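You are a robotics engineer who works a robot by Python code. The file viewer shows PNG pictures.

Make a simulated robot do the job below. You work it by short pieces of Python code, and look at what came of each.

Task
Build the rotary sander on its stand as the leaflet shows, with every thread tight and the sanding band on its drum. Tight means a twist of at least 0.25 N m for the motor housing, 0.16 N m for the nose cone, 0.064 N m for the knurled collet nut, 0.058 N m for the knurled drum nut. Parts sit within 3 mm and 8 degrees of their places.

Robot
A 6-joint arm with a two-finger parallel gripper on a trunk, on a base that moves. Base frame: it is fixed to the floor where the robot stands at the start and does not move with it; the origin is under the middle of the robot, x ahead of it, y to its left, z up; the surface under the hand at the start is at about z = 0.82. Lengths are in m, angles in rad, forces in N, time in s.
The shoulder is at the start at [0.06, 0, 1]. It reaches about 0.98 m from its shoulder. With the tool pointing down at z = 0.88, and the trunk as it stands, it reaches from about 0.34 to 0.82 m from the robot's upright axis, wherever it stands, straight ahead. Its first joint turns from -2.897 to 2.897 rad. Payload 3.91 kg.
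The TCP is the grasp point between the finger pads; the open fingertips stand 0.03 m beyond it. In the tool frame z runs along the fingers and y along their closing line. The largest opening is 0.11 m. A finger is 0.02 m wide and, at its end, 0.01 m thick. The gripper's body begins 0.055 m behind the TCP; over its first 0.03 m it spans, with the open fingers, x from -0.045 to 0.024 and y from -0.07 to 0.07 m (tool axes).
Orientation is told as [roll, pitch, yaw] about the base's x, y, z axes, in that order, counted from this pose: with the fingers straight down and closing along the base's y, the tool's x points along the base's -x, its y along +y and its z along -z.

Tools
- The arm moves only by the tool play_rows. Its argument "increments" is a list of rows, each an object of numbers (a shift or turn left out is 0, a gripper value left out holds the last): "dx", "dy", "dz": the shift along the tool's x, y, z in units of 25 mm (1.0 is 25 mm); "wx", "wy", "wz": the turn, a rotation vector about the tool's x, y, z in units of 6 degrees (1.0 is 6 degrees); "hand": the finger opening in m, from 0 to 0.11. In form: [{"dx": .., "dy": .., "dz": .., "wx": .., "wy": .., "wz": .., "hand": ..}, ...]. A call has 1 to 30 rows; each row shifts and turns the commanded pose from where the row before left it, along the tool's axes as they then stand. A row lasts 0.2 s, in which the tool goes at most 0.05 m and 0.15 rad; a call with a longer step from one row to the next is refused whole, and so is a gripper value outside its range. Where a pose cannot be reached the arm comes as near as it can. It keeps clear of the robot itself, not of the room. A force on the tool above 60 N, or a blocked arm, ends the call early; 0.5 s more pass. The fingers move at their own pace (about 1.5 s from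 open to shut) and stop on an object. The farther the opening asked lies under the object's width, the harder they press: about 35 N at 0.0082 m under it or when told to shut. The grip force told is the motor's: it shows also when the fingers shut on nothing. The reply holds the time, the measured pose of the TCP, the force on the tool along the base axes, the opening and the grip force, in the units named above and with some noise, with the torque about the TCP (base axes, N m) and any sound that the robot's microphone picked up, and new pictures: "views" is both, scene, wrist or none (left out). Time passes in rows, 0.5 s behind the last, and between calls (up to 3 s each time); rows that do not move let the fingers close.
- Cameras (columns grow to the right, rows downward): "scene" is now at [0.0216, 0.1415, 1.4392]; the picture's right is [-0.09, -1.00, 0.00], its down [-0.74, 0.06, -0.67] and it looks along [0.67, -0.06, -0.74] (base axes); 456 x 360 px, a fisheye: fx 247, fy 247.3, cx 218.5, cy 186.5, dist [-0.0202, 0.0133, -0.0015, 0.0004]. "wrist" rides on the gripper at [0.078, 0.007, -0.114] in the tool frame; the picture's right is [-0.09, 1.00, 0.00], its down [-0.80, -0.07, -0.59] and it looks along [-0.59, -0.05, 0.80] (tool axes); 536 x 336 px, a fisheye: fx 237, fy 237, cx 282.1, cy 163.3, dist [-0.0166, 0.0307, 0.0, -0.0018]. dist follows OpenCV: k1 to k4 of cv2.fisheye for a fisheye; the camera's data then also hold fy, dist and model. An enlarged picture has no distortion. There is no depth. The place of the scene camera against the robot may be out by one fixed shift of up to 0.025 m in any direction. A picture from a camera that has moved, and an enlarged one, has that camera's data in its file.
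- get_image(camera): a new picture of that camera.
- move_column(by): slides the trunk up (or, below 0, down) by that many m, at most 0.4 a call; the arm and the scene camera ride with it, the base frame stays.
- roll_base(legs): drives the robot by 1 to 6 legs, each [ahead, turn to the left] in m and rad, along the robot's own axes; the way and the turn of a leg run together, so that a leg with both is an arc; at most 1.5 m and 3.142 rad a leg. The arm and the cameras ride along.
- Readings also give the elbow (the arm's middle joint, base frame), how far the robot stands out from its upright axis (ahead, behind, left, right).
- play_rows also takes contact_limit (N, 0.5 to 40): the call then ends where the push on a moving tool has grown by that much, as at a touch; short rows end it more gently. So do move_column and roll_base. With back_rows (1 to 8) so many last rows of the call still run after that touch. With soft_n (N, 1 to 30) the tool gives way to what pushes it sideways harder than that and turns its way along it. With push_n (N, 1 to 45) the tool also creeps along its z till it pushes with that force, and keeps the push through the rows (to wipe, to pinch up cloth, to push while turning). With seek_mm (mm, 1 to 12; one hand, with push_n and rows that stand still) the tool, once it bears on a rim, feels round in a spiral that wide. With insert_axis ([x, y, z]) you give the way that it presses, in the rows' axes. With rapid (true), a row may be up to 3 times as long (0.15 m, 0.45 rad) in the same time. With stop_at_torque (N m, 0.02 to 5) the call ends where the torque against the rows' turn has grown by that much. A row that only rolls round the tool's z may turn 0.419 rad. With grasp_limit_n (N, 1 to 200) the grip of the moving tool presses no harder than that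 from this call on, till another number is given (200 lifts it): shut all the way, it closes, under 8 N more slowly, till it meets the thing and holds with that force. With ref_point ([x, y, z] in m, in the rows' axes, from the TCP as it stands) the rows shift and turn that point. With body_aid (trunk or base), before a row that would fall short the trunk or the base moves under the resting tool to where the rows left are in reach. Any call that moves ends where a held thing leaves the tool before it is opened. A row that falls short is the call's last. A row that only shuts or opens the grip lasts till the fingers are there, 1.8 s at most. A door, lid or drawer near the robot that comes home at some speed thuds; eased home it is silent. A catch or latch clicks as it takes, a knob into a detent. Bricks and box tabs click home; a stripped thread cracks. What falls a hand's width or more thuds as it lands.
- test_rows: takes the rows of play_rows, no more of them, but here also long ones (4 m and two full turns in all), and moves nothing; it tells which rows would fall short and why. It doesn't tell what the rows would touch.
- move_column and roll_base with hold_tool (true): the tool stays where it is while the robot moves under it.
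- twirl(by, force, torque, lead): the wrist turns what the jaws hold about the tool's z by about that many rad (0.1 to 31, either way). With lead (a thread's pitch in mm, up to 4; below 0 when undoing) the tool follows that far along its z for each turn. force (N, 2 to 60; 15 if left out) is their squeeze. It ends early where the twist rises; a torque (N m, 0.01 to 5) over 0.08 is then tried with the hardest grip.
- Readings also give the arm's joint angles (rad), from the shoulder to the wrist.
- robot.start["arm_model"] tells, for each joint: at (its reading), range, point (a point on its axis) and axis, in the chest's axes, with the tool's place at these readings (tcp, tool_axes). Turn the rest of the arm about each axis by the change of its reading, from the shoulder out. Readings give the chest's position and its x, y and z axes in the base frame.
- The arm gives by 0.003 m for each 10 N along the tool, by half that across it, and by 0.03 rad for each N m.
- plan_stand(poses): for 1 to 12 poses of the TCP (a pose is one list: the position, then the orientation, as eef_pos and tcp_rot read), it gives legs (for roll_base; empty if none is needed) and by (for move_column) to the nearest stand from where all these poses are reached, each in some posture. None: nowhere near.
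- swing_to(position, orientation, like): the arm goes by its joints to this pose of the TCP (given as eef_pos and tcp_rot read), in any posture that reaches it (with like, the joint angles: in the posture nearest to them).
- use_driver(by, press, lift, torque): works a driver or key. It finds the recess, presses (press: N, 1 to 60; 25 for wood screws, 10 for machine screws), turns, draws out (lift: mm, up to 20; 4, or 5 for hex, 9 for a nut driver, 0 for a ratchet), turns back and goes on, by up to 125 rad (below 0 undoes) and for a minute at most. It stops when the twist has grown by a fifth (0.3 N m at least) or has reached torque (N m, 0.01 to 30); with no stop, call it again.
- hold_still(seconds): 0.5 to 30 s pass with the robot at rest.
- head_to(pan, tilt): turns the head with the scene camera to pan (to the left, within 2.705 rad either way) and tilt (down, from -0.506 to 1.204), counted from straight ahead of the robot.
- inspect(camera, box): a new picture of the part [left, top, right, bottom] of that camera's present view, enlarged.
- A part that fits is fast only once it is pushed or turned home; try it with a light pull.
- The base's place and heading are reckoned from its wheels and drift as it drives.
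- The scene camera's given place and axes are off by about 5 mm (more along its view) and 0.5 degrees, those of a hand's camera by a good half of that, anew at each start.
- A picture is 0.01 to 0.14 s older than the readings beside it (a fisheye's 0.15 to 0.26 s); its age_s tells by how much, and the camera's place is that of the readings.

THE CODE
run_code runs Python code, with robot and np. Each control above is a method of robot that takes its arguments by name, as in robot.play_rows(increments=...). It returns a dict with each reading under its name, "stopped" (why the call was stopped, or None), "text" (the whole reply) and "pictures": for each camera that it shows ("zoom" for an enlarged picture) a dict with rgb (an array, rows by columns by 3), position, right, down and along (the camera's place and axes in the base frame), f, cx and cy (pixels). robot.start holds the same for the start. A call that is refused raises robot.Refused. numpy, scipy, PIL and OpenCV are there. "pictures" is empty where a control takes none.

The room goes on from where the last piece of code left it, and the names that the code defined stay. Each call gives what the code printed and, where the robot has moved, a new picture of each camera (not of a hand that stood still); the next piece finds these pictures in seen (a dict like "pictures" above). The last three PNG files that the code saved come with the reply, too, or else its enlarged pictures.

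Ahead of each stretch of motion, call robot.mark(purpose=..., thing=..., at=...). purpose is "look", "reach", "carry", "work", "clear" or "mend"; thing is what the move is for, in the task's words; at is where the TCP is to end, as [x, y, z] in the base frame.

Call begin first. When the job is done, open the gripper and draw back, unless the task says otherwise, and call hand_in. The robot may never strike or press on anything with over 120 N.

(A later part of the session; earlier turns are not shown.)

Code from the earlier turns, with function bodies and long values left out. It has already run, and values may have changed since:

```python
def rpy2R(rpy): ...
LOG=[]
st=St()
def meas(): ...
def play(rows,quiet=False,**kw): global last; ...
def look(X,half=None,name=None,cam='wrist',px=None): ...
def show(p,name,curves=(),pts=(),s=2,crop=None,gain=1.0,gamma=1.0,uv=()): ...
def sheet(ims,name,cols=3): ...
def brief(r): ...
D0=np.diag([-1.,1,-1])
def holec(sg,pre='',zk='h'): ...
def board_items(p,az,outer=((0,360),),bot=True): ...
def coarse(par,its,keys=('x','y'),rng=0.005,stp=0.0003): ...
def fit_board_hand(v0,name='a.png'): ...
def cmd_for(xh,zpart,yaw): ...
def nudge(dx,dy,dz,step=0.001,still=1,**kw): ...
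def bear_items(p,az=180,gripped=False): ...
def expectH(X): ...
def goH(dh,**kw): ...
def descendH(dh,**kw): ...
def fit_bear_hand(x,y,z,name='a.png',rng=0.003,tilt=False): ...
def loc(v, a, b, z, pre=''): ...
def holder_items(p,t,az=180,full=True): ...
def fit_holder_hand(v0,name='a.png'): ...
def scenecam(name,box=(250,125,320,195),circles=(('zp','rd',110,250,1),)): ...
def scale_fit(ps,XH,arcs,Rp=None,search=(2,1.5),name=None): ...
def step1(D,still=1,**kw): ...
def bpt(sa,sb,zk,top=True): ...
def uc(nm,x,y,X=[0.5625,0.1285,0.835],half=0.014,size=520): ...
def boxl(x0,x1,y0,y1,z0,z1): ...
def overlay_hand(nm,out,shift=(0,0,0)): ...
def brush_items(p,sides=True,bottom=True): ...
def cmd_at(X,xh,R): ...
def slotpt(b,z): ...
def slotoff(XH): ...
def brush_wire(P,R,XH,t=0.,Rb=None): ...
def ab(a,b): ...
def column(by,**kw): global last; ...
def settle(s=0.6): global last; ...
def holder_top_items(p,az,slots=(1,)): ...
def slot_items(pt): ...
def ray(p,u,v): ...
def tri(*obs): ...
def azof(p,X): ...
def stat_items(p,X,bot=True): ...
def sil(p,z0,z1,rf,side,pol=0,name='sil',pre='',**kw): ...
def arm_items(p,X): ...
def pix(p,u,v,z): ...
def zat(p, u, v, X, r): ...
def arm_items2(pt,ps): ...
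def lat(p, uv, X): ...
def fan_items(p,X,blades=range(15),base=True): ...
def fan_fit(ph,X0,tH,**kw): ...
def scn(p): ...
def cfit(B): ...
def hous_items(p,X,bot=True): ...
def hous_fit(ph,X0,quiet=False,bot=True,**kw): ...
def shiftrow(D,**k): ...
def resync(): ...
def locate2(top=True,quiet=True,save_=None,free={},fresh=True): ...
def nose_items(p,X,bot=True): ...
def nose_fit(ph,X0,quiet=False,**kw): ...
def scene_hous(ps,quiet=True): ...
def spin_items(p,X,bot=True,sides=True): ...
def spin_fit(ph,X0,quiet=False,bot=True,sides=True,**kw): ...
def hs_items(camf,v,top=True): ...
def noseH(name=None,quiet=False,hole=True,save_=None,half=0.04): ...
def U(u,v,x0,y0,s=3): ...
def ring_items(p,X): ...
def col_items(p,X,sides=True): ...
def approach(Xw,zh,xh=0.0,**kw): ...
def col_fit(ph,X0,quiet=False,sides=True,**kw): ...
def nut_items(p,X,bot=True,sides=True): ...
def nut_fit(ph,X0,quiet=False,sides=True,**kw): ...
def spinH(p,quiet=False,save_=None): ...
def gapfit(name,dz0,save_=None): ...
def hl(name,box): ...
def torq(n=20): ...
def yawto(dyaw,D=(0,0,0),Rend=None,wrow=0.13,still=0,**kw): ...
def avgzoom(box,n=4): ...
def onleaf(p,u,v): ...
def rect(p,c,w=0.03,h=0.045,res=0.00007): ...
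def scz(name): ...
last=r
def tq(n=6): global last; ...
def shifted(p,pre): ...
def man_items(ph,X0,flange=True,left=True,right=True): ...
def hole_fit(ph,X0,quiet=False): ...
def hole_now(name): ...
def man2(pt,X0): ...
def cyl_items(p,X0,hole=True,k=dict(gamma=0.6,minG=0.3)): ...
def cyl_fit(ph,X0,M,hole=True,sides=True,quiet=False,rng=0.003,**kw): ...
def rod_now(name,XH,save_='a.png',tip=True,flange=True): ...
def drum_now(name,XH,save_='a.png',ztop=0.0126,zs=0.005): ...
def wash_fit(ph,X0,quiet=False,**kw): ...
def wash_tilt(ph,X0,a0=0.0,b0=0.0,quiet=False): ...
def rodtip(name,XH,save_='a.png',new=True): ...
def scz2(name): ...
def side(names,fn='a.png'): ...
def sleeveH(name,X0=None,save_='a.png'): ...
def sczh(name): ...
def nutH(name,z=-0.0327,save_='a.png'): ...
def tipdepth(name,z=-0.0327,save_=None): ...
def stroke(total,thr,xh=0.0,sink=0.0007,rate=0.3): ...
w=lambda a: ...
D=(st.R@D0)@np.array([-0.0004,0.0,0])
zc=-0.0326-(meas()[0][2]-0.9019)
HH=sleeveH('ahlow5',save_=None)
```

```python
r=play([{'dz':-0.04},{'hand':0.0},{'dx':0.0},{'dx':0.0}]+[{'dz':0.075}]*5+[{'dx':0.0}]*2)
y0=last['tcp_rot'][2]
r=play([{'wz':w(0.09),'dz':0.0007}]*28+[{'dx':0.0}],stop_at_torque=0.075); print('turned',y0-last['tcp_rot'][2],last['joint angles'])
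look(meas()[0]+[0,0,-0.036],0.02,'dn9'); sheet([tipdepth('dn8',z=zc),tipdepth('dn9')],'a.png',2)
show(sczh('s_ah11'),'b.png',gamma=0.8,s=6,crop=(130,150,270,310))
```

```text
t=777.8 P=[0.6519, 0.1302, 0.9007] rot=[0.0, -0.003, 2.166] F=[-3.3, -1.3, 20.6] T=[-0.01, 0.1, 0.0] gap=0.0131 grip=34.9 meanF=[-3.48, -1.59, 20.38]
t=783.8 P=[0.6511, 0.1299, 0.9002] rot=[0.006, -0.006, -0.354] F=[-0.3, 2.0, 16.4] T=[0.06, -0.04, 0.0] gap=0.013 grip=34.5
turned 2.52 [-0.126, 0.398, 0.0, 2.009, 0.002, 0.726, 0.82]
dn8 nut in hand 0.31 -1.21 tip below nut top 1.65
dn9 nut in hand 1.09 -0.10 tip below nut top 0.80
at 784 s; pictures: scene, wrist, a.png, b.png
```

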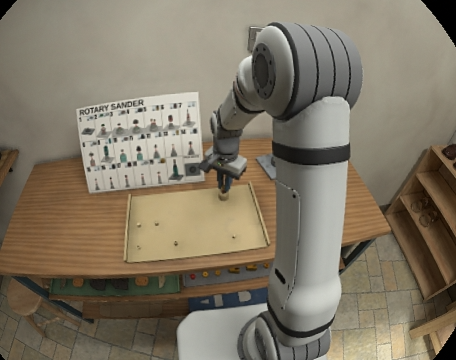

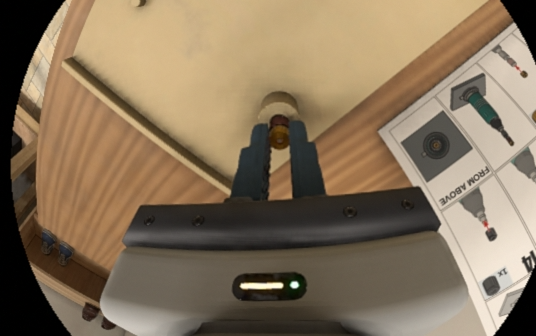

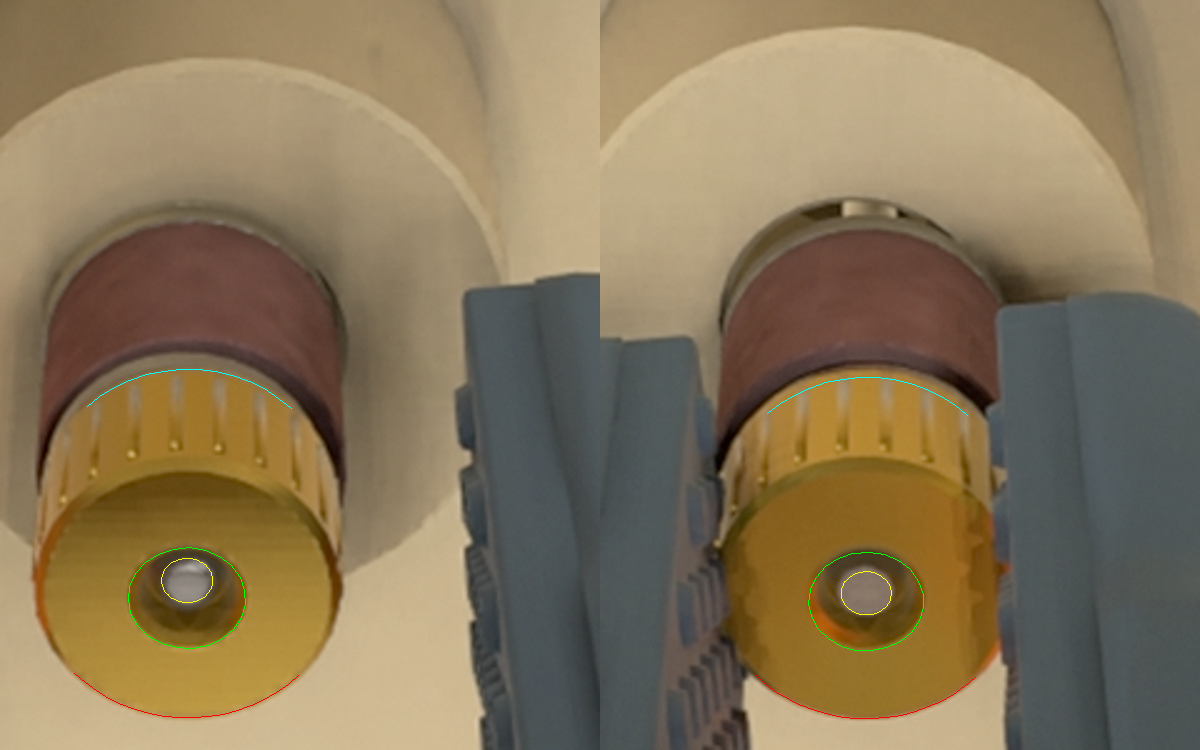

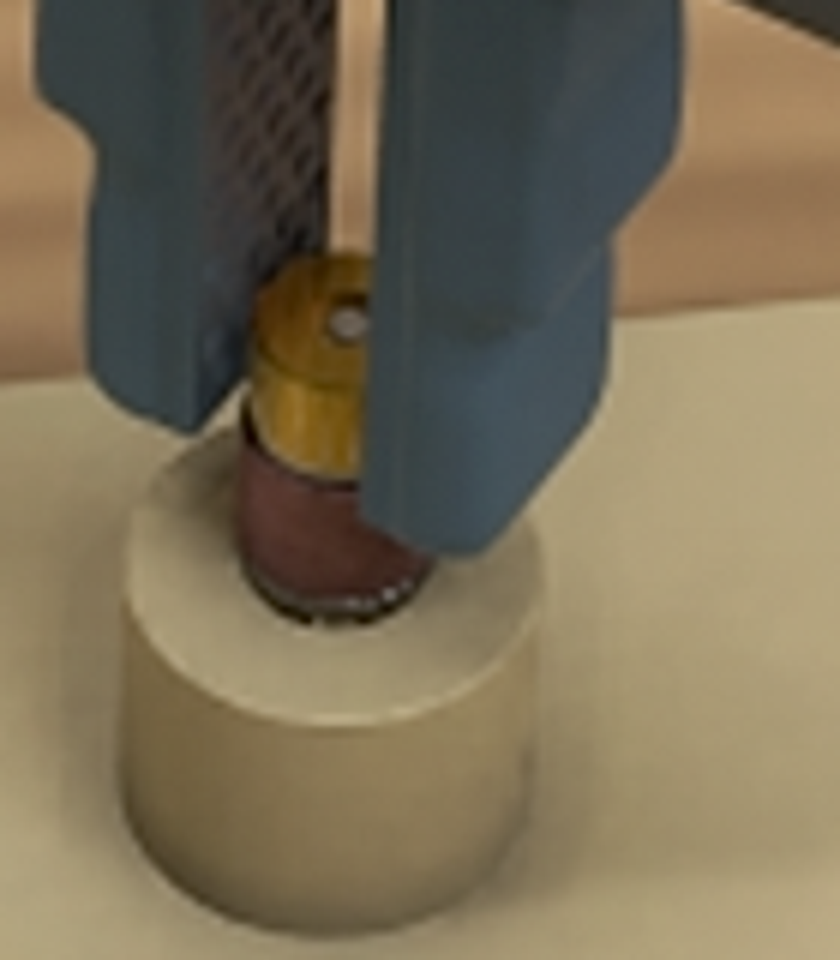

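```python
look(meas()[0]+[0,0,-0.036],0.02,'dn_a'); tipdepth('dn_a',save_='a.png'); p=sczh('sh_a'); show(p,'b.png',s=2)
for t in LOG[-6:]: print(t[:600]); print('--')
```

```text
dn_a nut in hand 1.08 -0.08 tip below nut top 0.80
time: 764.6
eef_pos: [0.6505, 0.129, 0.9017]
tcp_rot: [-0.005, 0.002, 3.121]
wrist_force: [-1.0, -0.1, 18.9]
mean force: [-1.71, -0.62, 19.14]
ft_torque: [-0.02, 0.06, 0.01]
finger_gap: 0.0129
grip_force: 34.6
joint angles: [-0.126, 0.396, 0.0, 2.005, 0.005, 0.738, -2.658]
elbow: [0.4033, 0.006, 1.3561]
joints allow a turn about the tool's z of: [5.585, -0.349]
trunk travel left (down, up): [-0.425, 0.185]
robot x, y, heading: [0.1775, -0.1023, 0.343]
stands out: [0.619, 0.26, 0.263, 0.263]
chest position: [0.1761, -0.1021, 0.9993]
chest axes: [[0.9426, 0.3338, 0.0013], [-0.3338, 0.9426, 0.000
--
time: 770.3
eef_pos: [0.6516, 0.1287, 0.8997]
tcp_rot: [-0.001, 0.007, -2.328]
wrist_force: [-0.9, -1.2, 16.5]
mean force: [-1.7, -0.7, 16.86]
ft_torque: [0.02, 0.03, -0.03]
finger_gap: 0.0128
grip_force: 35.4
joint angles: [-0.122, 0.396, 0.0, 2.009, 0.009, 0.73, 2.784]
elbow: [0.4045, 0.0029, 1.3519]
joints allow a turn about the tool's z of: [0.175, -5.76]
trunk travel left (down, up): [-0.425, 0.185]
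robot x, y, heading: [0.1776, -0.1023, 0.343]
stands out: [0.62, 0.26, 0.263, 0.263]
chest position: [0.1763, -0.1021, 0.9993]
chest axes: [[0.9426, 0.3338, 0.0011], [-0.3338, 0.9426, 0.0001],
--
time: 771.4
eef_pos: [0.651, 0.1294, 0.9031]
tcp_rot: [-0.004, 0.005, -2.335]
wrist_force: [0.6, 0.4, 0.0]
mean force: [0.15, 0.15, 0.33]
ft_torque: [0.02, 0.0, 0.04]
finger_gap: 0.0239
grip_force: 0.0
joint angles: [-0.124, 0.389, 0.0, 2.009, 0.009, 0.738, 2.793]
elbow: [0.4038, 0.0023, 1.3574]
joints allow a turn about the tool's z of: [0.175, -5.76]
trunk travel left (down, up): [-0.425, 0.185]
robot x, y, heading: [0.1776, -0.1023, 0.343]
stands out: [0.62, 0.26, 0.263, 0.263]
chest position: [0.1784, -0.1006, 0.9996]
chest axes: [[0.9426, 0.3338, -0.0001], [-0.3338, 0.9426, 0.0], [0.0001,
--
time: 775.1
eef_pos: [0.6508, 0.1281, 0.9008]
tcp_rot: [0.001, -0.002, 2.168]
wrist_force: [0.5, 0.7, 0.5]
mean force: [0.2, -0.27, 0.07]
ft_torque: [-0.03, -0.03, 0.0]
finger_gap: 0.0239
grip_force: 0.0
joint angles: [-0.124, 0.396, 0.0, 2.005, 0.003, 0.742, -1.705]
elbow: [0.4033, 0.0053, 1.3575]
joints allow a turn about the tool's z of: [4.712, -1.222]
trunk travel left (down, up): [-0.425, 0.185]
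robot x, y, heading: [0.1776, -0.1023, 0.343]
stands out: [0.583, 0.26, 0.263, 0.263]
chest position: [0.1785, -0.1005, 0.9996]
chest axes: [[0.9426, 0.3338, -0.0002], [-0.3338, 0.9426, 0.0], [0.
--
time: 777.8
eef_pos: [0.6519, 0.1302, 0.9007]
tcp_rot: [0.0, -0.003, 2.166]
wrist_force: [-3.3, -1.3, 20.6]
mean force: [-3.48, -1.59, 20.38]
ft_torque: [-0.01, 0.1, 0.0]
finger_gap: 0.0131
grip_force: 34.9
joint angles: [-0.124, 0.401, 0.0, 2.0, 0.003, 0.742, -1.703]
elbow: [0.405, 0.0074, 1.3527]
joints allow a turn about the tool's z of: [4.712, -1.222]
trunk travel left (down, up): [-0.425, 0.185]
robot x, y, heading: [0.1775, -0.1023, 0.343]
stands out: [0.584, 0.26, 0.263, 0.263]
chest position: [0.1768, -0.1016, 1.0012]
chest axes: [[0.9426, 0.3338, 0.0015], [-0.3338, 0.9426, 0.0001], [
--
time: 783.8
eef_pos: [0.6511, 0.1299, 0.9002]
tcp_rot: [0.006, -0.006, -0.354]
wrist_force: [-0.3, 2.0, 16.4]
ft_torque: [0.06, -0.04, 0.0]
finger_gap: 0.013
grip_force: 34.5
joint angles: [-0.126, 0.398, 0.0, 2.009, 0.002, 0.726, 0.82]
elbow: [0.4061, 0.0052, 1.3546]
joints allow a turn about the tool's z of: [2.094, -3.84]
trunk travel left (down, up): [-0.425, 0.185]
robot x, y, heading: [0.1776, -0.1023, 0.343]
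stands out: [0.577, 0.26, 0.263, 0.263]
chest position: [0.1771, -0.1013, 1.0011]
chest axes: [[0.9426, 0.3338, 0.001], [-0.3338, 0.9426, -0.0001], [-0.001, -0.0003, 1.0]]
head pan,
--
at 784 s; pictures: a.png, b.png
```

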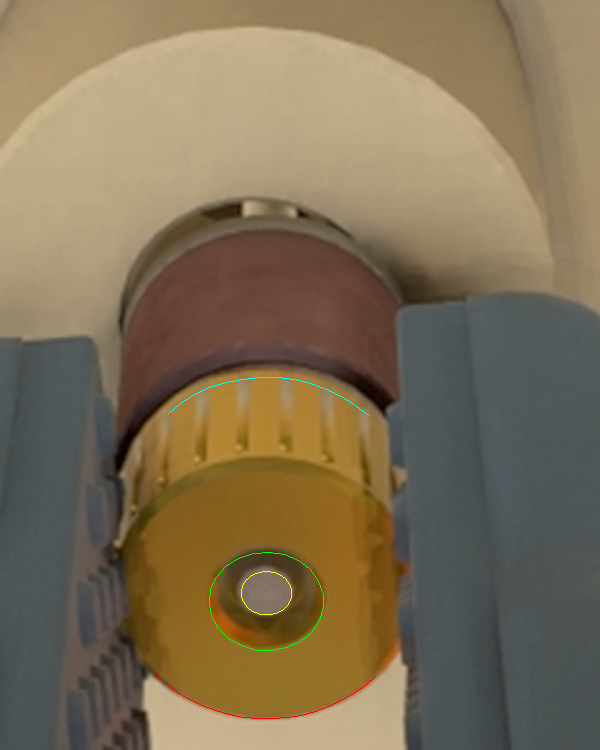

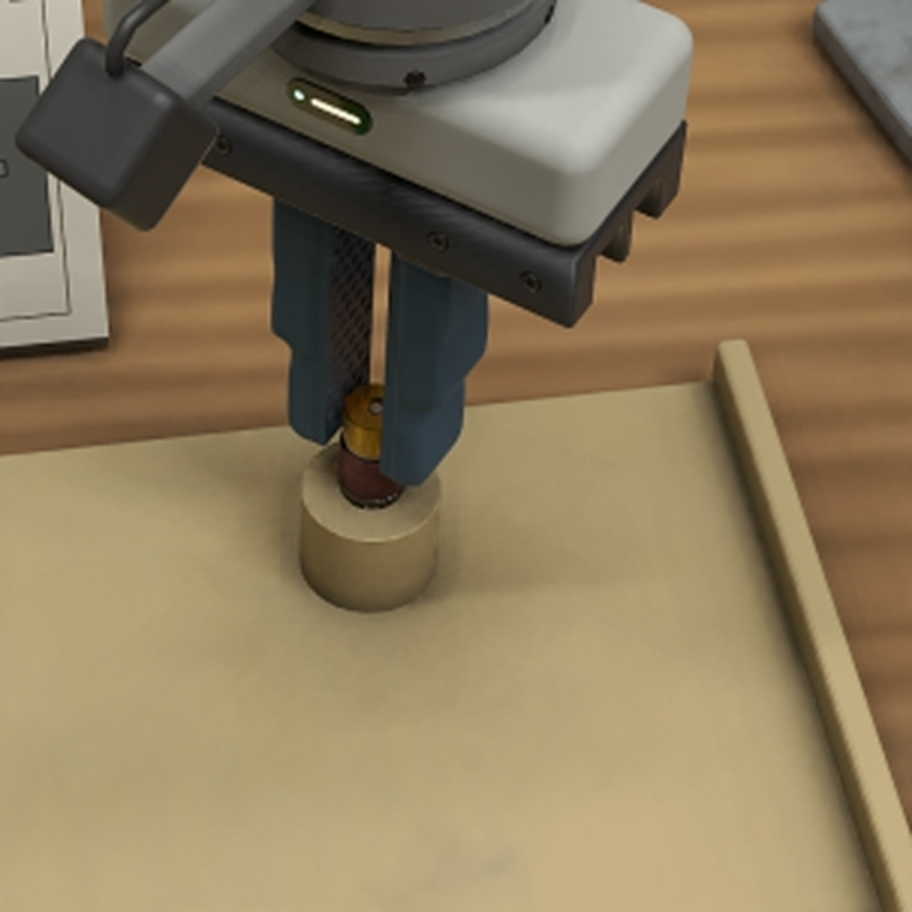

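```python
robot.mark(purpose='work',thing='knurled drum nut',at=[0.651,0.1295,0.900])
r=stroke(1.95,0.075,xh=0.0011,sink=0.0005,rate=0.12)
print(r['text'])
look(meas()[0]+[0,0,-0.036],0.02,'dn_b'); tipdepth('dn_b',save_='a.png'); p=sczh('sh_b'); show(p,'b.png',s=2)
```

```text
t=787.8 P=[0.6526, 0.13, 0.9007] rot=[0.002, 0.0, -2.304] F=[-0.8, 0.7, 17.6] T=[-0.01, 0.03, 0.02] gap=0.013 grip=34.8 meanF=[-1.16, -0.22, 16.97]
[-0.126, 0.405, 0.0, 2.0, -0.002, 0.738, 2.773]
time: 787.8
eef_pos: [0.6526, 0.13, 0.9007]
tcp_rot: [0.002, 0.0, -2.304]
wrist_force: [-0.8, 0.7, 17.6]
mean force: [-1.16, -0.22, 16.97]
ft_torque: [-0.01, 0.03, 0.02]
finger_gap: 0.013
grip_force: 34.8
joint angles: [-0.126, 0.405, 0.0, 2.0, -0.002, 0.738, 2.773]
elbow: [0.4051, 0.0066, 1.3554]
joints allow a turn about the tool's z of: [0.175, -5.76]
trunk travel left (down, up): [-0.425, 0.185]
robot x, y, heading: [0.1775, -0.1023, 0.343]
stands out: [0.622, 0.26, 0.263, 0.263]
chest position: [0.1771, -0.1015, 1.0011]
chest axes: [[0.9426, 0.3338, 0.0011], [-0.3338, 0.9426, 0.0001], [-0.001, -0.0004, 1.0]]
head pan, tilt: [-0.087, 0.831]
dn_b nut in hand 0.82 -0.16 tip below nut top 0.50
at 788 s; pictures: scene, wrist, a.png, b.png
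```

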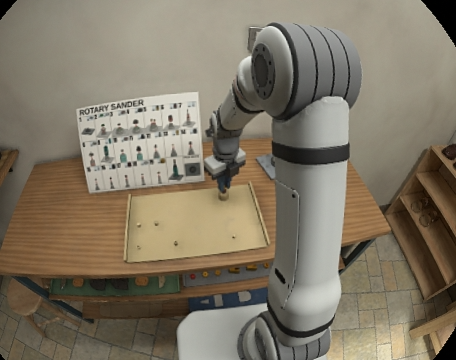

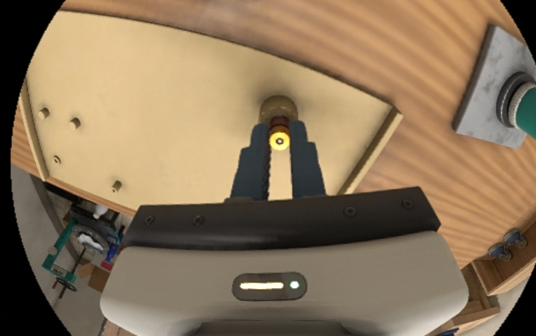

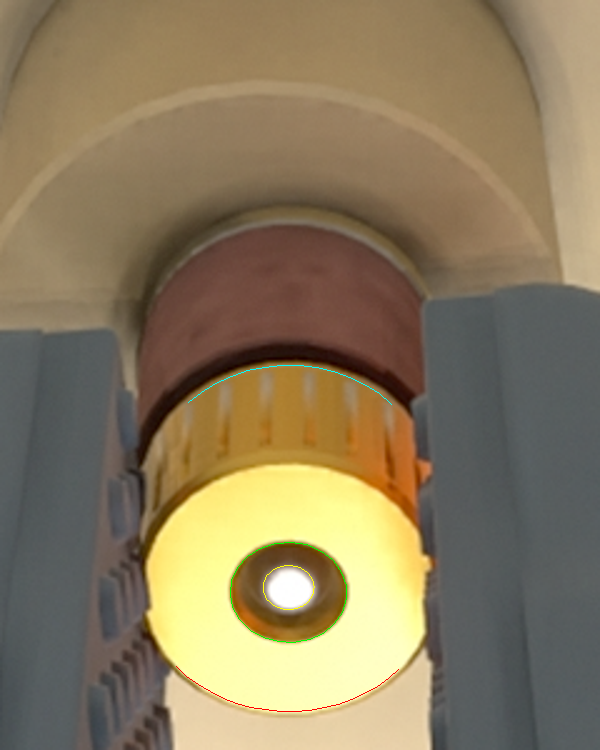

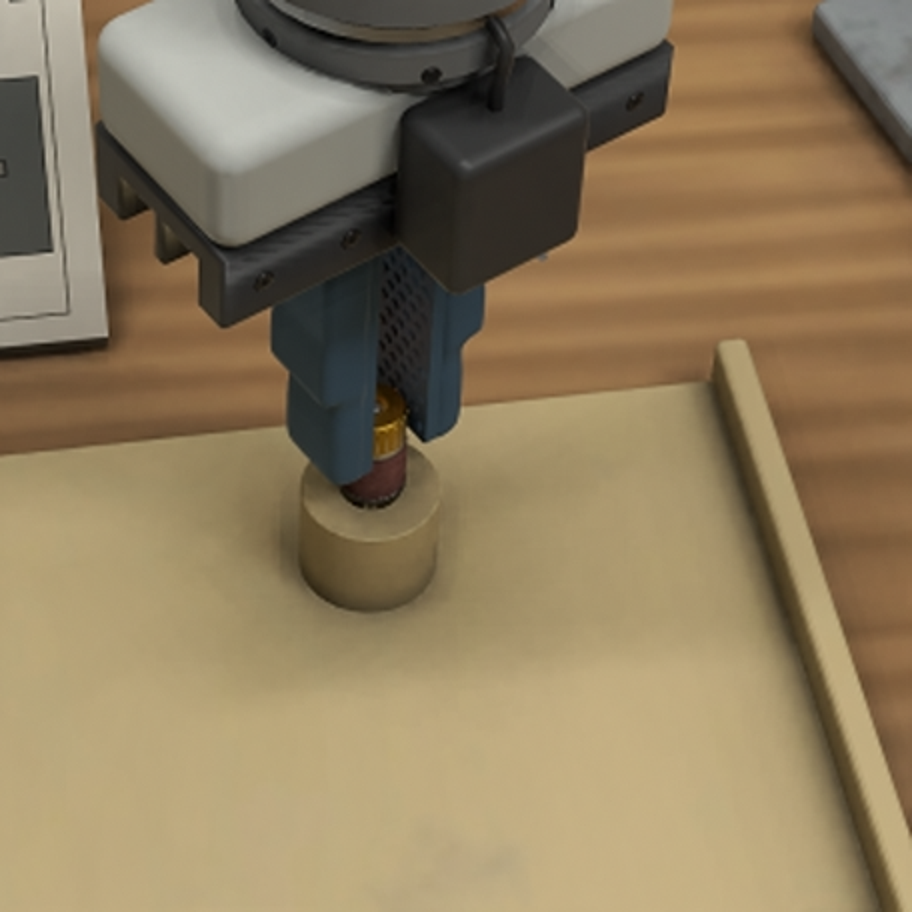

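```python
look(meas()[0]+[0,0,-0.042],0.028,'dn_c')
print(sleeveH('dn_c'))
```

```text
x=1.63(0.02)  y=-1.38(0.04)
   bot 21/24 m0.02 s0.36; top 1/24 m-0.63 s0.00
[ 0.0016 -0.0014 -0.0462]
at 788 s; pictures: a.png
```

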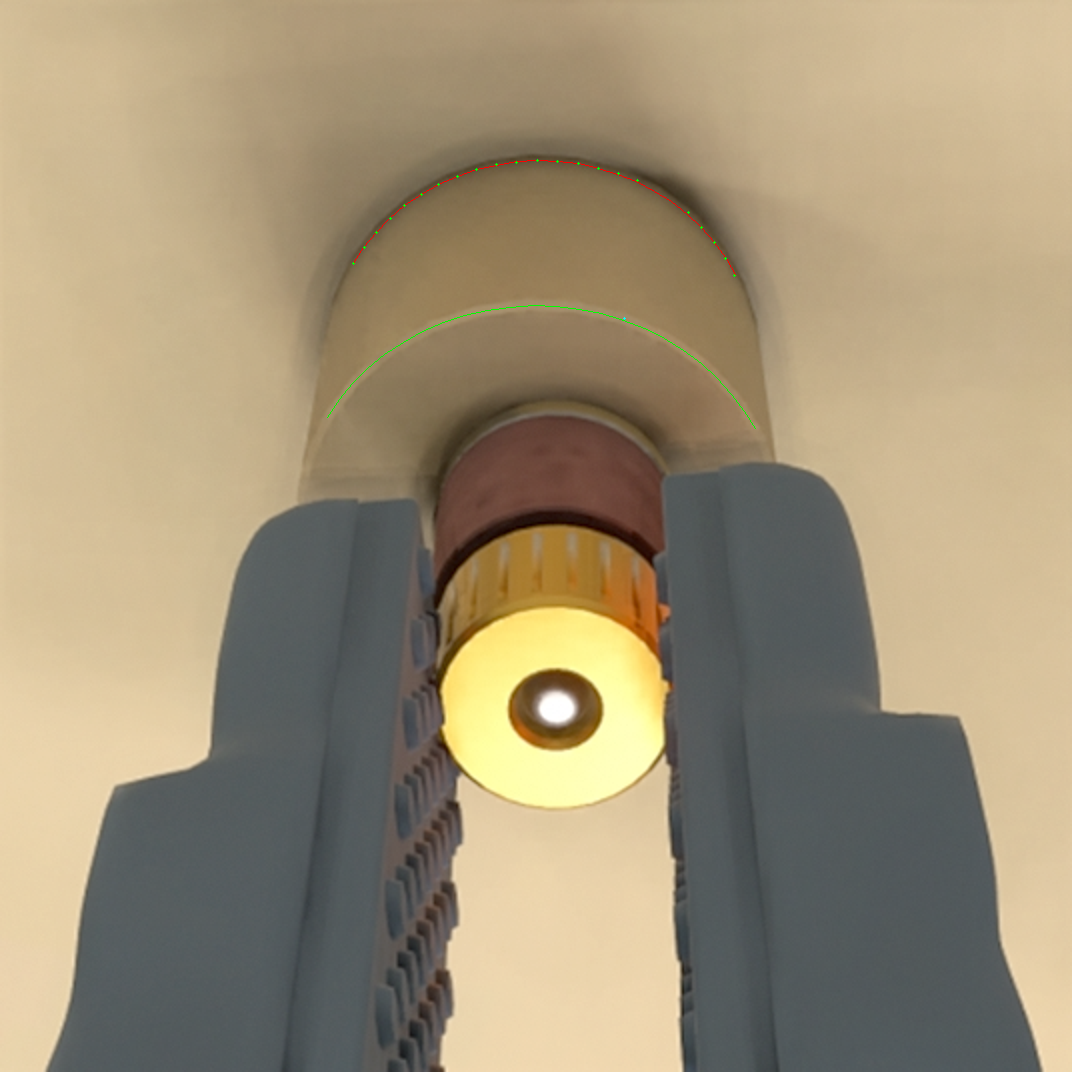

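```python
robot.mark(purpose='work',thing='knurled drum nut',at=[0.651,0.1292,0.901])
st.R=rpy2R(last['tcp_rot'])
rows=[shiftrow([0,0,0.003]),shiftrow([-0.0003,0,0.0033]),shiftrow([-0.0003,0,0.002]),{'hand':0.024}]
r=play(rows)
```

```text
t=789.1 P=[0.6517, 0.1296, 0.9014] rot=[0.0, -0.002, -2.304] F=[-0.1, 0.3, 1.0] T=[0.01, 0.03, 0.03] gap=0.0238 grip=0.0
at 789 s; pictures: scene, wrist
```

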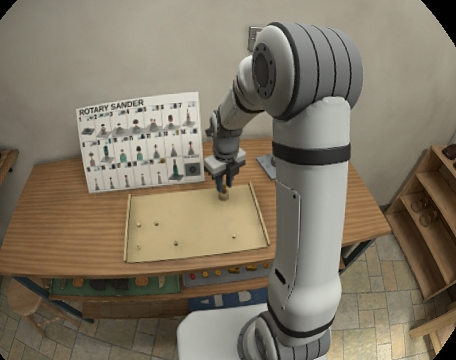

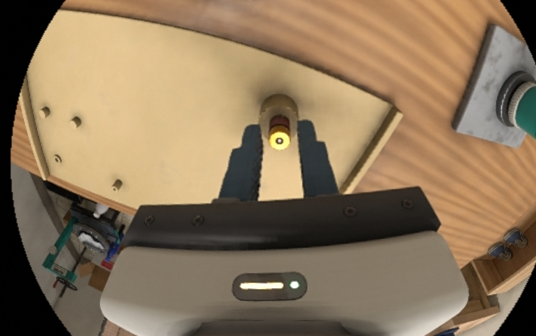

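```python
resync(); st.R=rpy2R(last['tcp_rot'])
r=yawto(4.3,D=(-0.0003,0,-0.0005),still=3)
look(meas()[0]+[0,0,-0.036],0.02,'dn_d'); tipdepth('dn_d',save_='b.png'); print(sleeveH('dn_e')); print(last['joint angles'])
```

```text
t=792.8 P=[0.6533, 0.1279, 0.9024] rot=[-0.002, -0.004, 1.992] F=[0.1, -1.1, 0.2] T=[0.04, 0.02, -0.01] gap=0.0238 grip=0.0 meanF=[-0.02, -0.02, 0.08]
dn_d nut in hand 0.84 1.58 tip below nut top 0.75
x=0.62(0.03)  y=2.66(0.04)
   bot 22/24 m-0.53 s0.24; top 23/24 m0.48 s0.33
[ 0.0006  0.0027 -0.0479]
[-0.122, 0.398, 0.0, 2.0, 0.005, 0.74, -1.532]
at 793 s; pictures: scene, wrist, b.png, a.png
```

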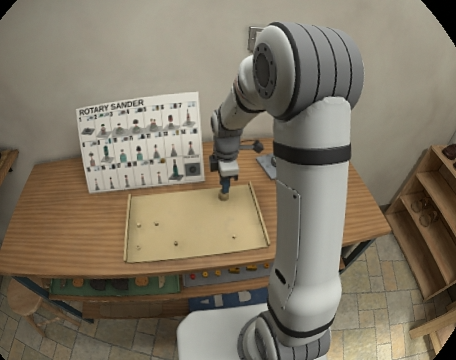

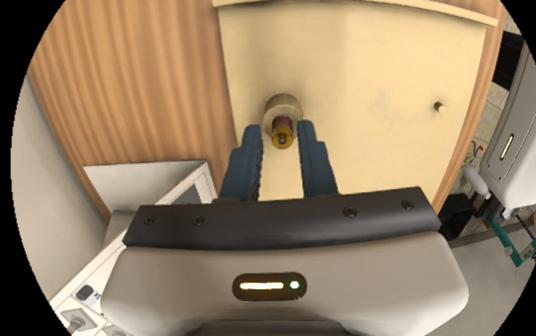

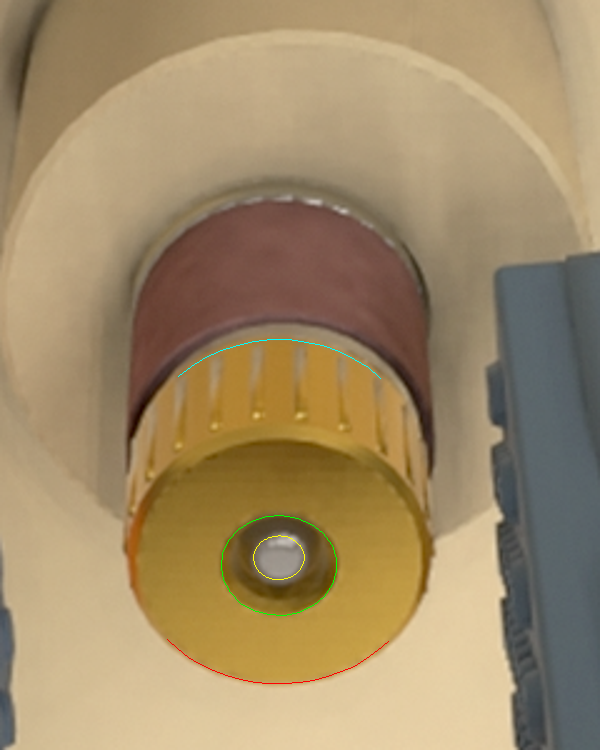

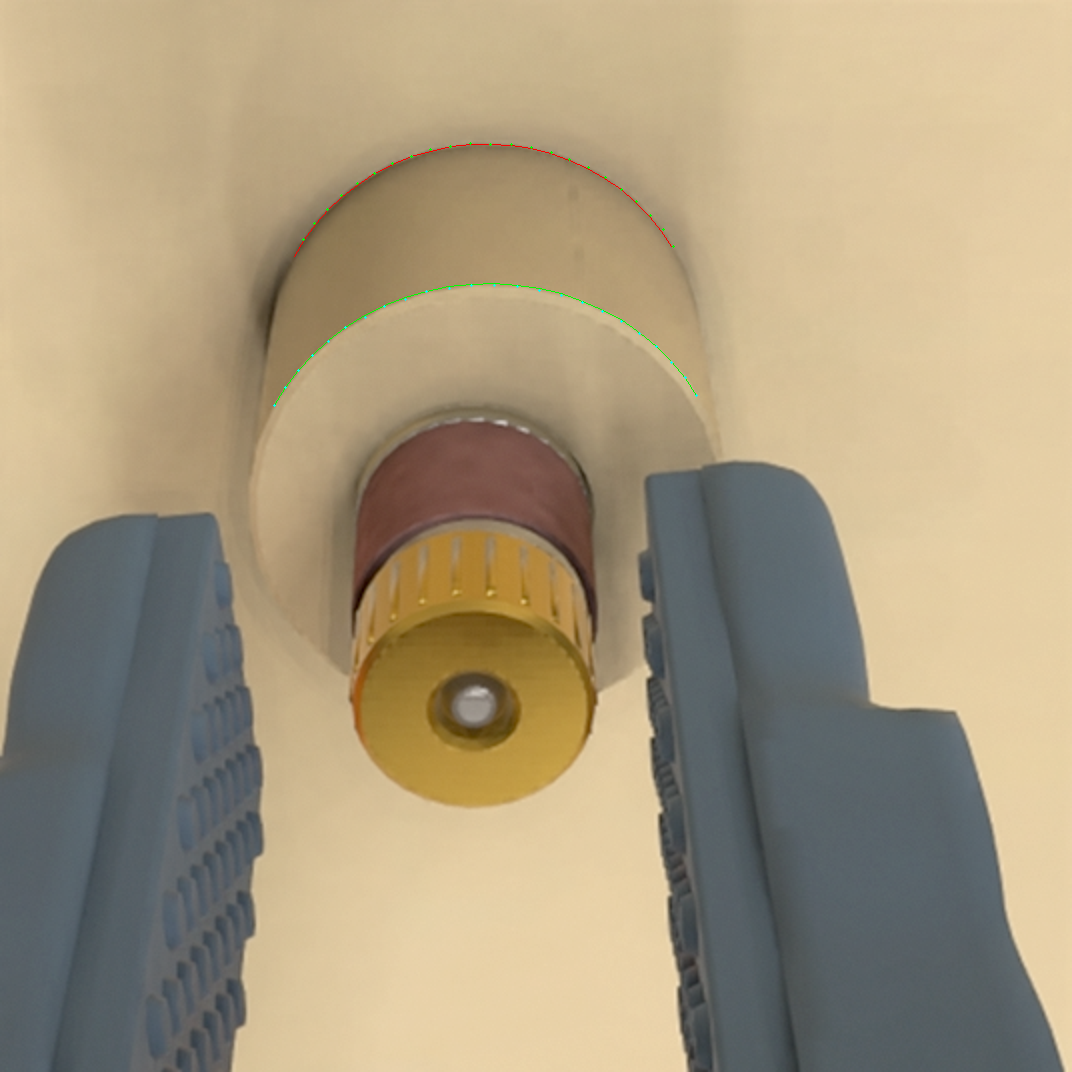

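```python
rows=[shiftrow([-0.0012,-0.0002,-0.0008]),shiftrow([-0.0011,-0.0001,-0.0008]),{'hand':0.0}]+[{'dx':0.0}]*2
r=play(rows)
look(meas()[0]+[0,0,-0.036],0.02,'dn_f'); tipdepth('dn_f',z=-0.0327-(last['eef_pos'][2]-0.9007),save_='b.png'); print(sleeveH('dn_g')); print(last['joint angles'])
```

```text
t=794.5 P=[0.6506, 0.1277, 0.8989] rot=[-0.002, -0.004, 1.992] F=[0.1, -0.3, 0.2] T=[-0.01, -0.03, 0.01] gap=0.0128 grip=34.8 meanF=[-0.1, 0.35, 0.2]
dn_f nut in hand 0.76 -0.10 tip below nut top 0.70
x=-0.46(0.02)  y=-0.56(0.02)
   bot 23/24 m-0.19 s0.23; top 24/24 m0.25 s0.21
[-0.0005 -0.0006 -0.0444]
[-0.124, 0.396, 0.0, 2.012, 0.005, 0.731, -1.531]
at 795 s; pictures: scene, wrist, b.png, a.png
```

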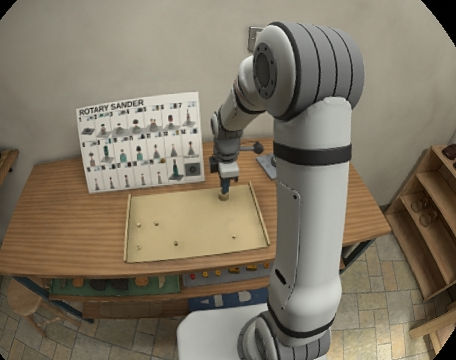

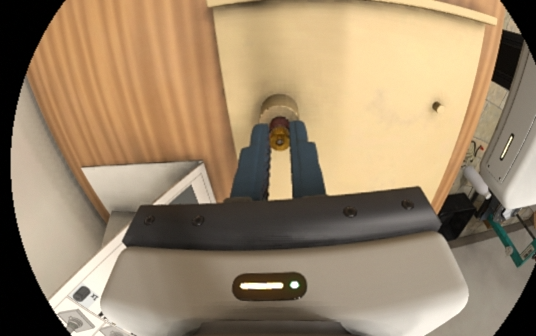

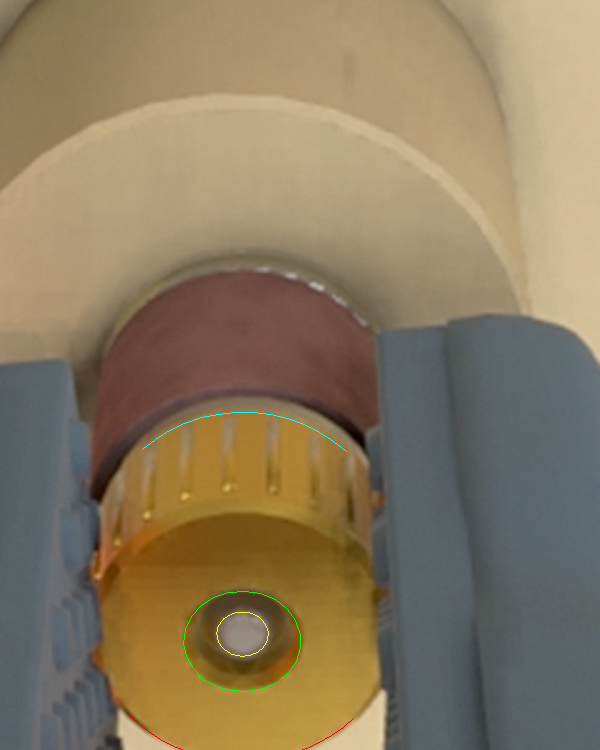

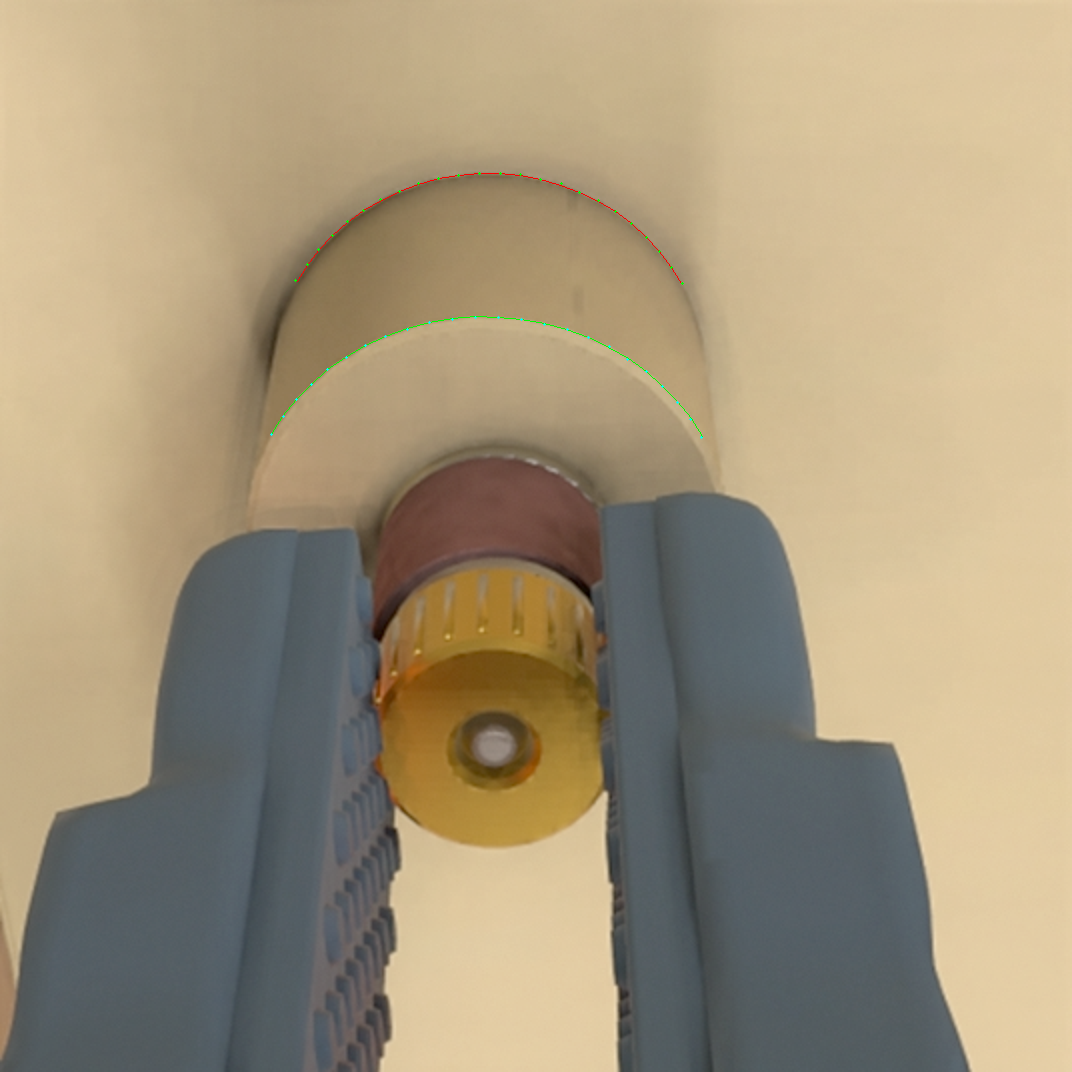

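```python
st.R=rpy2R(last['tcp_rot'])
rows=[shiftrow([-0.0003,-0.0002,-0.004]),shiftrow([-0.0003,-0.0002,-0.004]),shiftrow([-0.0002,-0.0001,-0.0025]),shiftrow([0,0,-0.001])]+[{'dx':0.0}]*2
r=play(rows)
look(meas()[0]+[0,0,-0.036],0.02,'dn_h'); tipdepth('dn_h',z=-0.0327-(last['eef_pos'][2]-0.9007),save_='b.png')
if last['wrist_force'][2]>18:
    r=stroke(2.0,0.075,xh=0.0008,sink=0.0005,rate=0.12); print(r['stopped'])
    look(meas()[0]+[0,0,-0.036],0.02,'dn_i'); tipdepth('dn_i',z=-0.0327-(last['eef_pos'][2]-0.9007),save_='c.png')
```

```text
t=795.8 P=[0.6492, 0.1288, 0.8988] rot=[-0.004, -0.003, 1.991] F=[-2.2, -0.8, 27.2] T=[-0.03, 0.14, 0.01] gap=0.0128 grip=35.1 meanF=[-2.16, -1.13, 26.83]
dn_h nut in hand 1.40 -0.19 tip below nut top 0.90
t=796.6 P=[0.6506, 0.1298, 0.8976] rot=[-0.01, 0.004, 1.967] F=[-0.6, 0.2, 2.8] T=[0.01, -0.01, -0.03] gap=0.0128 grip=34.8 STOP:stopped in row 2: the torque grew by the amount asked; the commanded pose is now the measured one
[-0.127, 0.398, 0.0, 2.014, -0.005, 0.721, -1.494]
stopped in row 2: the torque grew by the amount asked; the commanded pose is now the measured one
dn_i nut in hand 0.70 -0.07 tip below nut top 0.80
at 797 s; pictures: scene, wrist, b.png, c.png
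```

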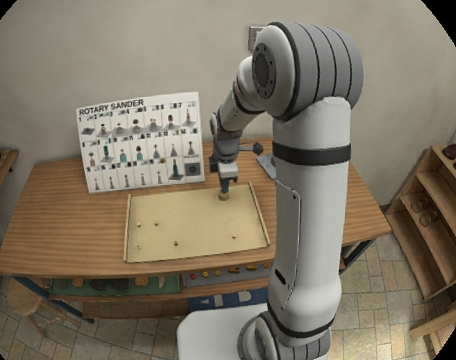

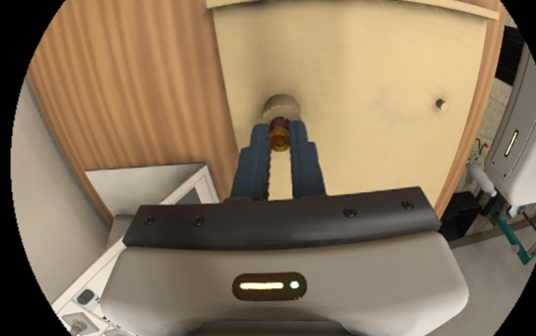

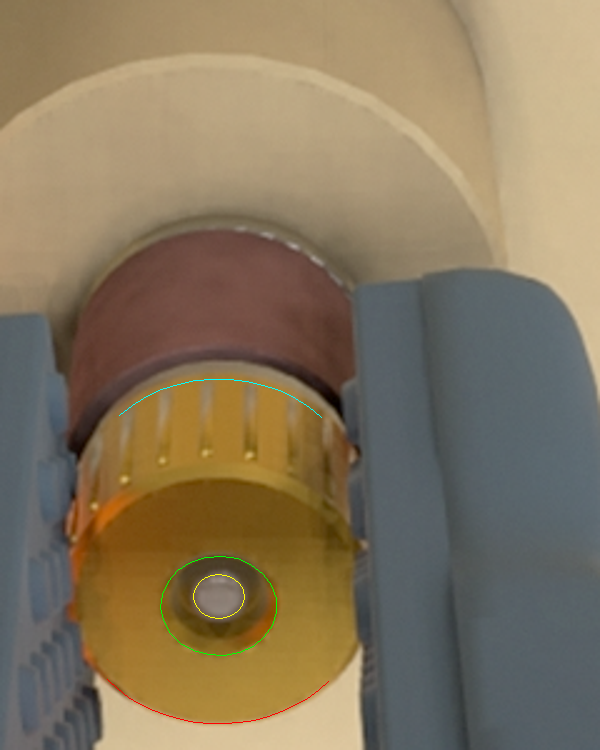

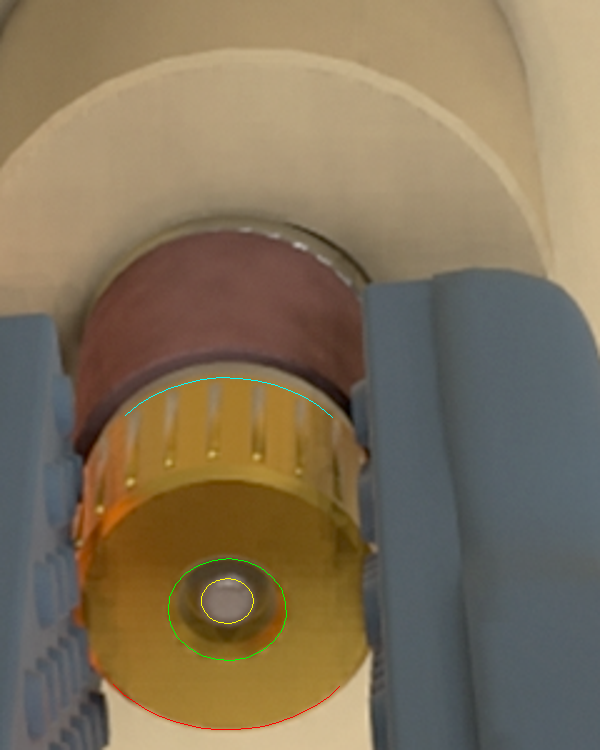

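```python
st.R=rpy2R(last['tcp_rot'])
rows=[shiftrow([-0.0004,-0.0003,-0.004]),shiftrow([-0.0004,-0.0003,-0.004]),shiftrow([-0.0002,-0.0002,-0.002]),shiftrow([0,0,-0.0006])]+[{'dx':0.0}]*3
r=play(rows); q0=last['joint angles'][6]
if last['wrist_force'][2]>20:
    rows=[{'wz':w(a)} for a in [0.02,0.04]+[0.06]*12+[0.03]]+[{'dx':0.0}]*2
    r=play(rows,stop_at_torque=0.09,ref_point=[-0.0008,0,0.028]); print(r['stopped'],last['joint angles'][6]-q0)
look(meas()[0]+[0,0,-0.036],0.02,'dn_j'); tipdepth('dn_j',z=-0.0327-(last['eef_pos'][2]-0.9007),save_='c.png')
```

```text
t=798.1 P=[0.6504, 0.1298, 0.8976] rot=[-0.016, 0.004, 1.967] F=[-0.3, -1.9, 24.8] T=[-0.01, 0.04, -0.03] gap=0.0128 grip=35.1 meanF=[0.27, -1.23, 24.77]
t=799.0 P=[0.6526, 0.129, 0.8978] rot=[-0.021, 0.003, 1.963] F=[1.1, 0.0, 4.6] T=[0.01, -0.05, -0.01] gap=0.0128 grip=35.1 STOP:stopped in row 2: the torque grew by the amount asked; the commanded pose is now the measured one
stopped in row 2: the torque grew by the amount asked; the commanded pose is now the measured one 0.0029999999999998916
dn_j nut in hand 0.83 -0.06 tip below nut top 0.90
at 799 s; pictures: scene, wrist, c.png
```

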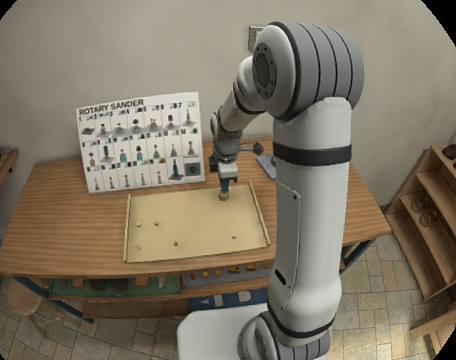

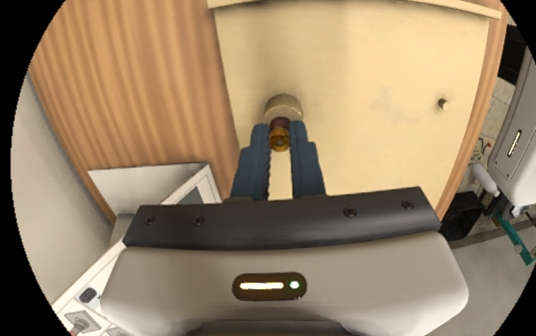

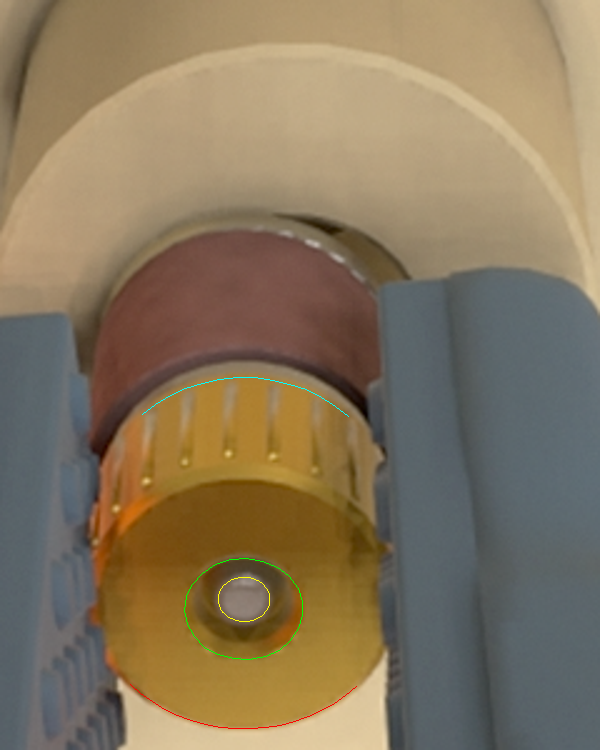

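```python
print(sleeveH('dn_k')); p=sczh('sh_c'); show(p,'b.png',s=2)
for i,t in enumerate(LOG):
    if 'torque grew' in t:
        ls=t.split('\n'); print(i,[l for l in ls if l.startswith(('time','tcp_rot','ft_t','wrist_f','stopped'))], ls[0][:80])
```

```text
x=-0.77(0.02)  y=2.36(0.03)
   bot 13/24 m0.37 s0.69; top 24/24 m0.01 s0.21
[-0.0008  0.0024 -0.0432]
142 ['time: 591.0', 'tcp_rot: [-0.006, 0.016, 2.496]', 'wrist_force: [-1.4, -0.7, 2.3]', 'ft_torque: [-0.03, 0.03, -0.03]', 'stopped in row 12: the torque grew by the amount asked; the commanded pose is now the measured one'] time: 591.0
146 ['time: 600.6', 'tcp_rot: [-0.014, 0.008, 1.731]', 'wrist_force: [-1.3, -0.8, 3.0]', 'ft_torque: [-0.09, 0.21, -0.01]', 'stopped in row 3: the torque grew by the amount asked; the commanded pose is now the measured one'] time: 600.6
152 ['time: 615.7', 'tcp_rot: [-0.003, -0.006, 0.567]', 'wrist_force: [-2.1, -1.7, 0.5]', 'ft_torque: [-0.01, 0.19, 0.0]', 'stopped in row 3: the torque grew by the amount asked; the commanded pose is now the measured one'] time: 615.7
218 ['time: 796.6', 'tcp_rot: [-0.01, 0.004, 1.967]', 'wrist_force: [-0.6, 0.2, 2.8]', 'ft_torque: [0.01, -0.01, -0.03]', 'stopped in row 2: the torque grew by the amount asked; the commanded pose is now the measured one'] time: 796.6
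220 ['time: 799.0', 'tcp_rot: [-0.021, 0.003, 1.963]', 'wrist_force: [1.1, 0.0, 4.6]', 'ft_torque: [0.01, -0.05, -0.01]', 'stopped in row 2: the torque grew by the amount asked; the commanded pose is now the measured one'] time: 799.0
at 799 s; pictures: a.png, b.png
```

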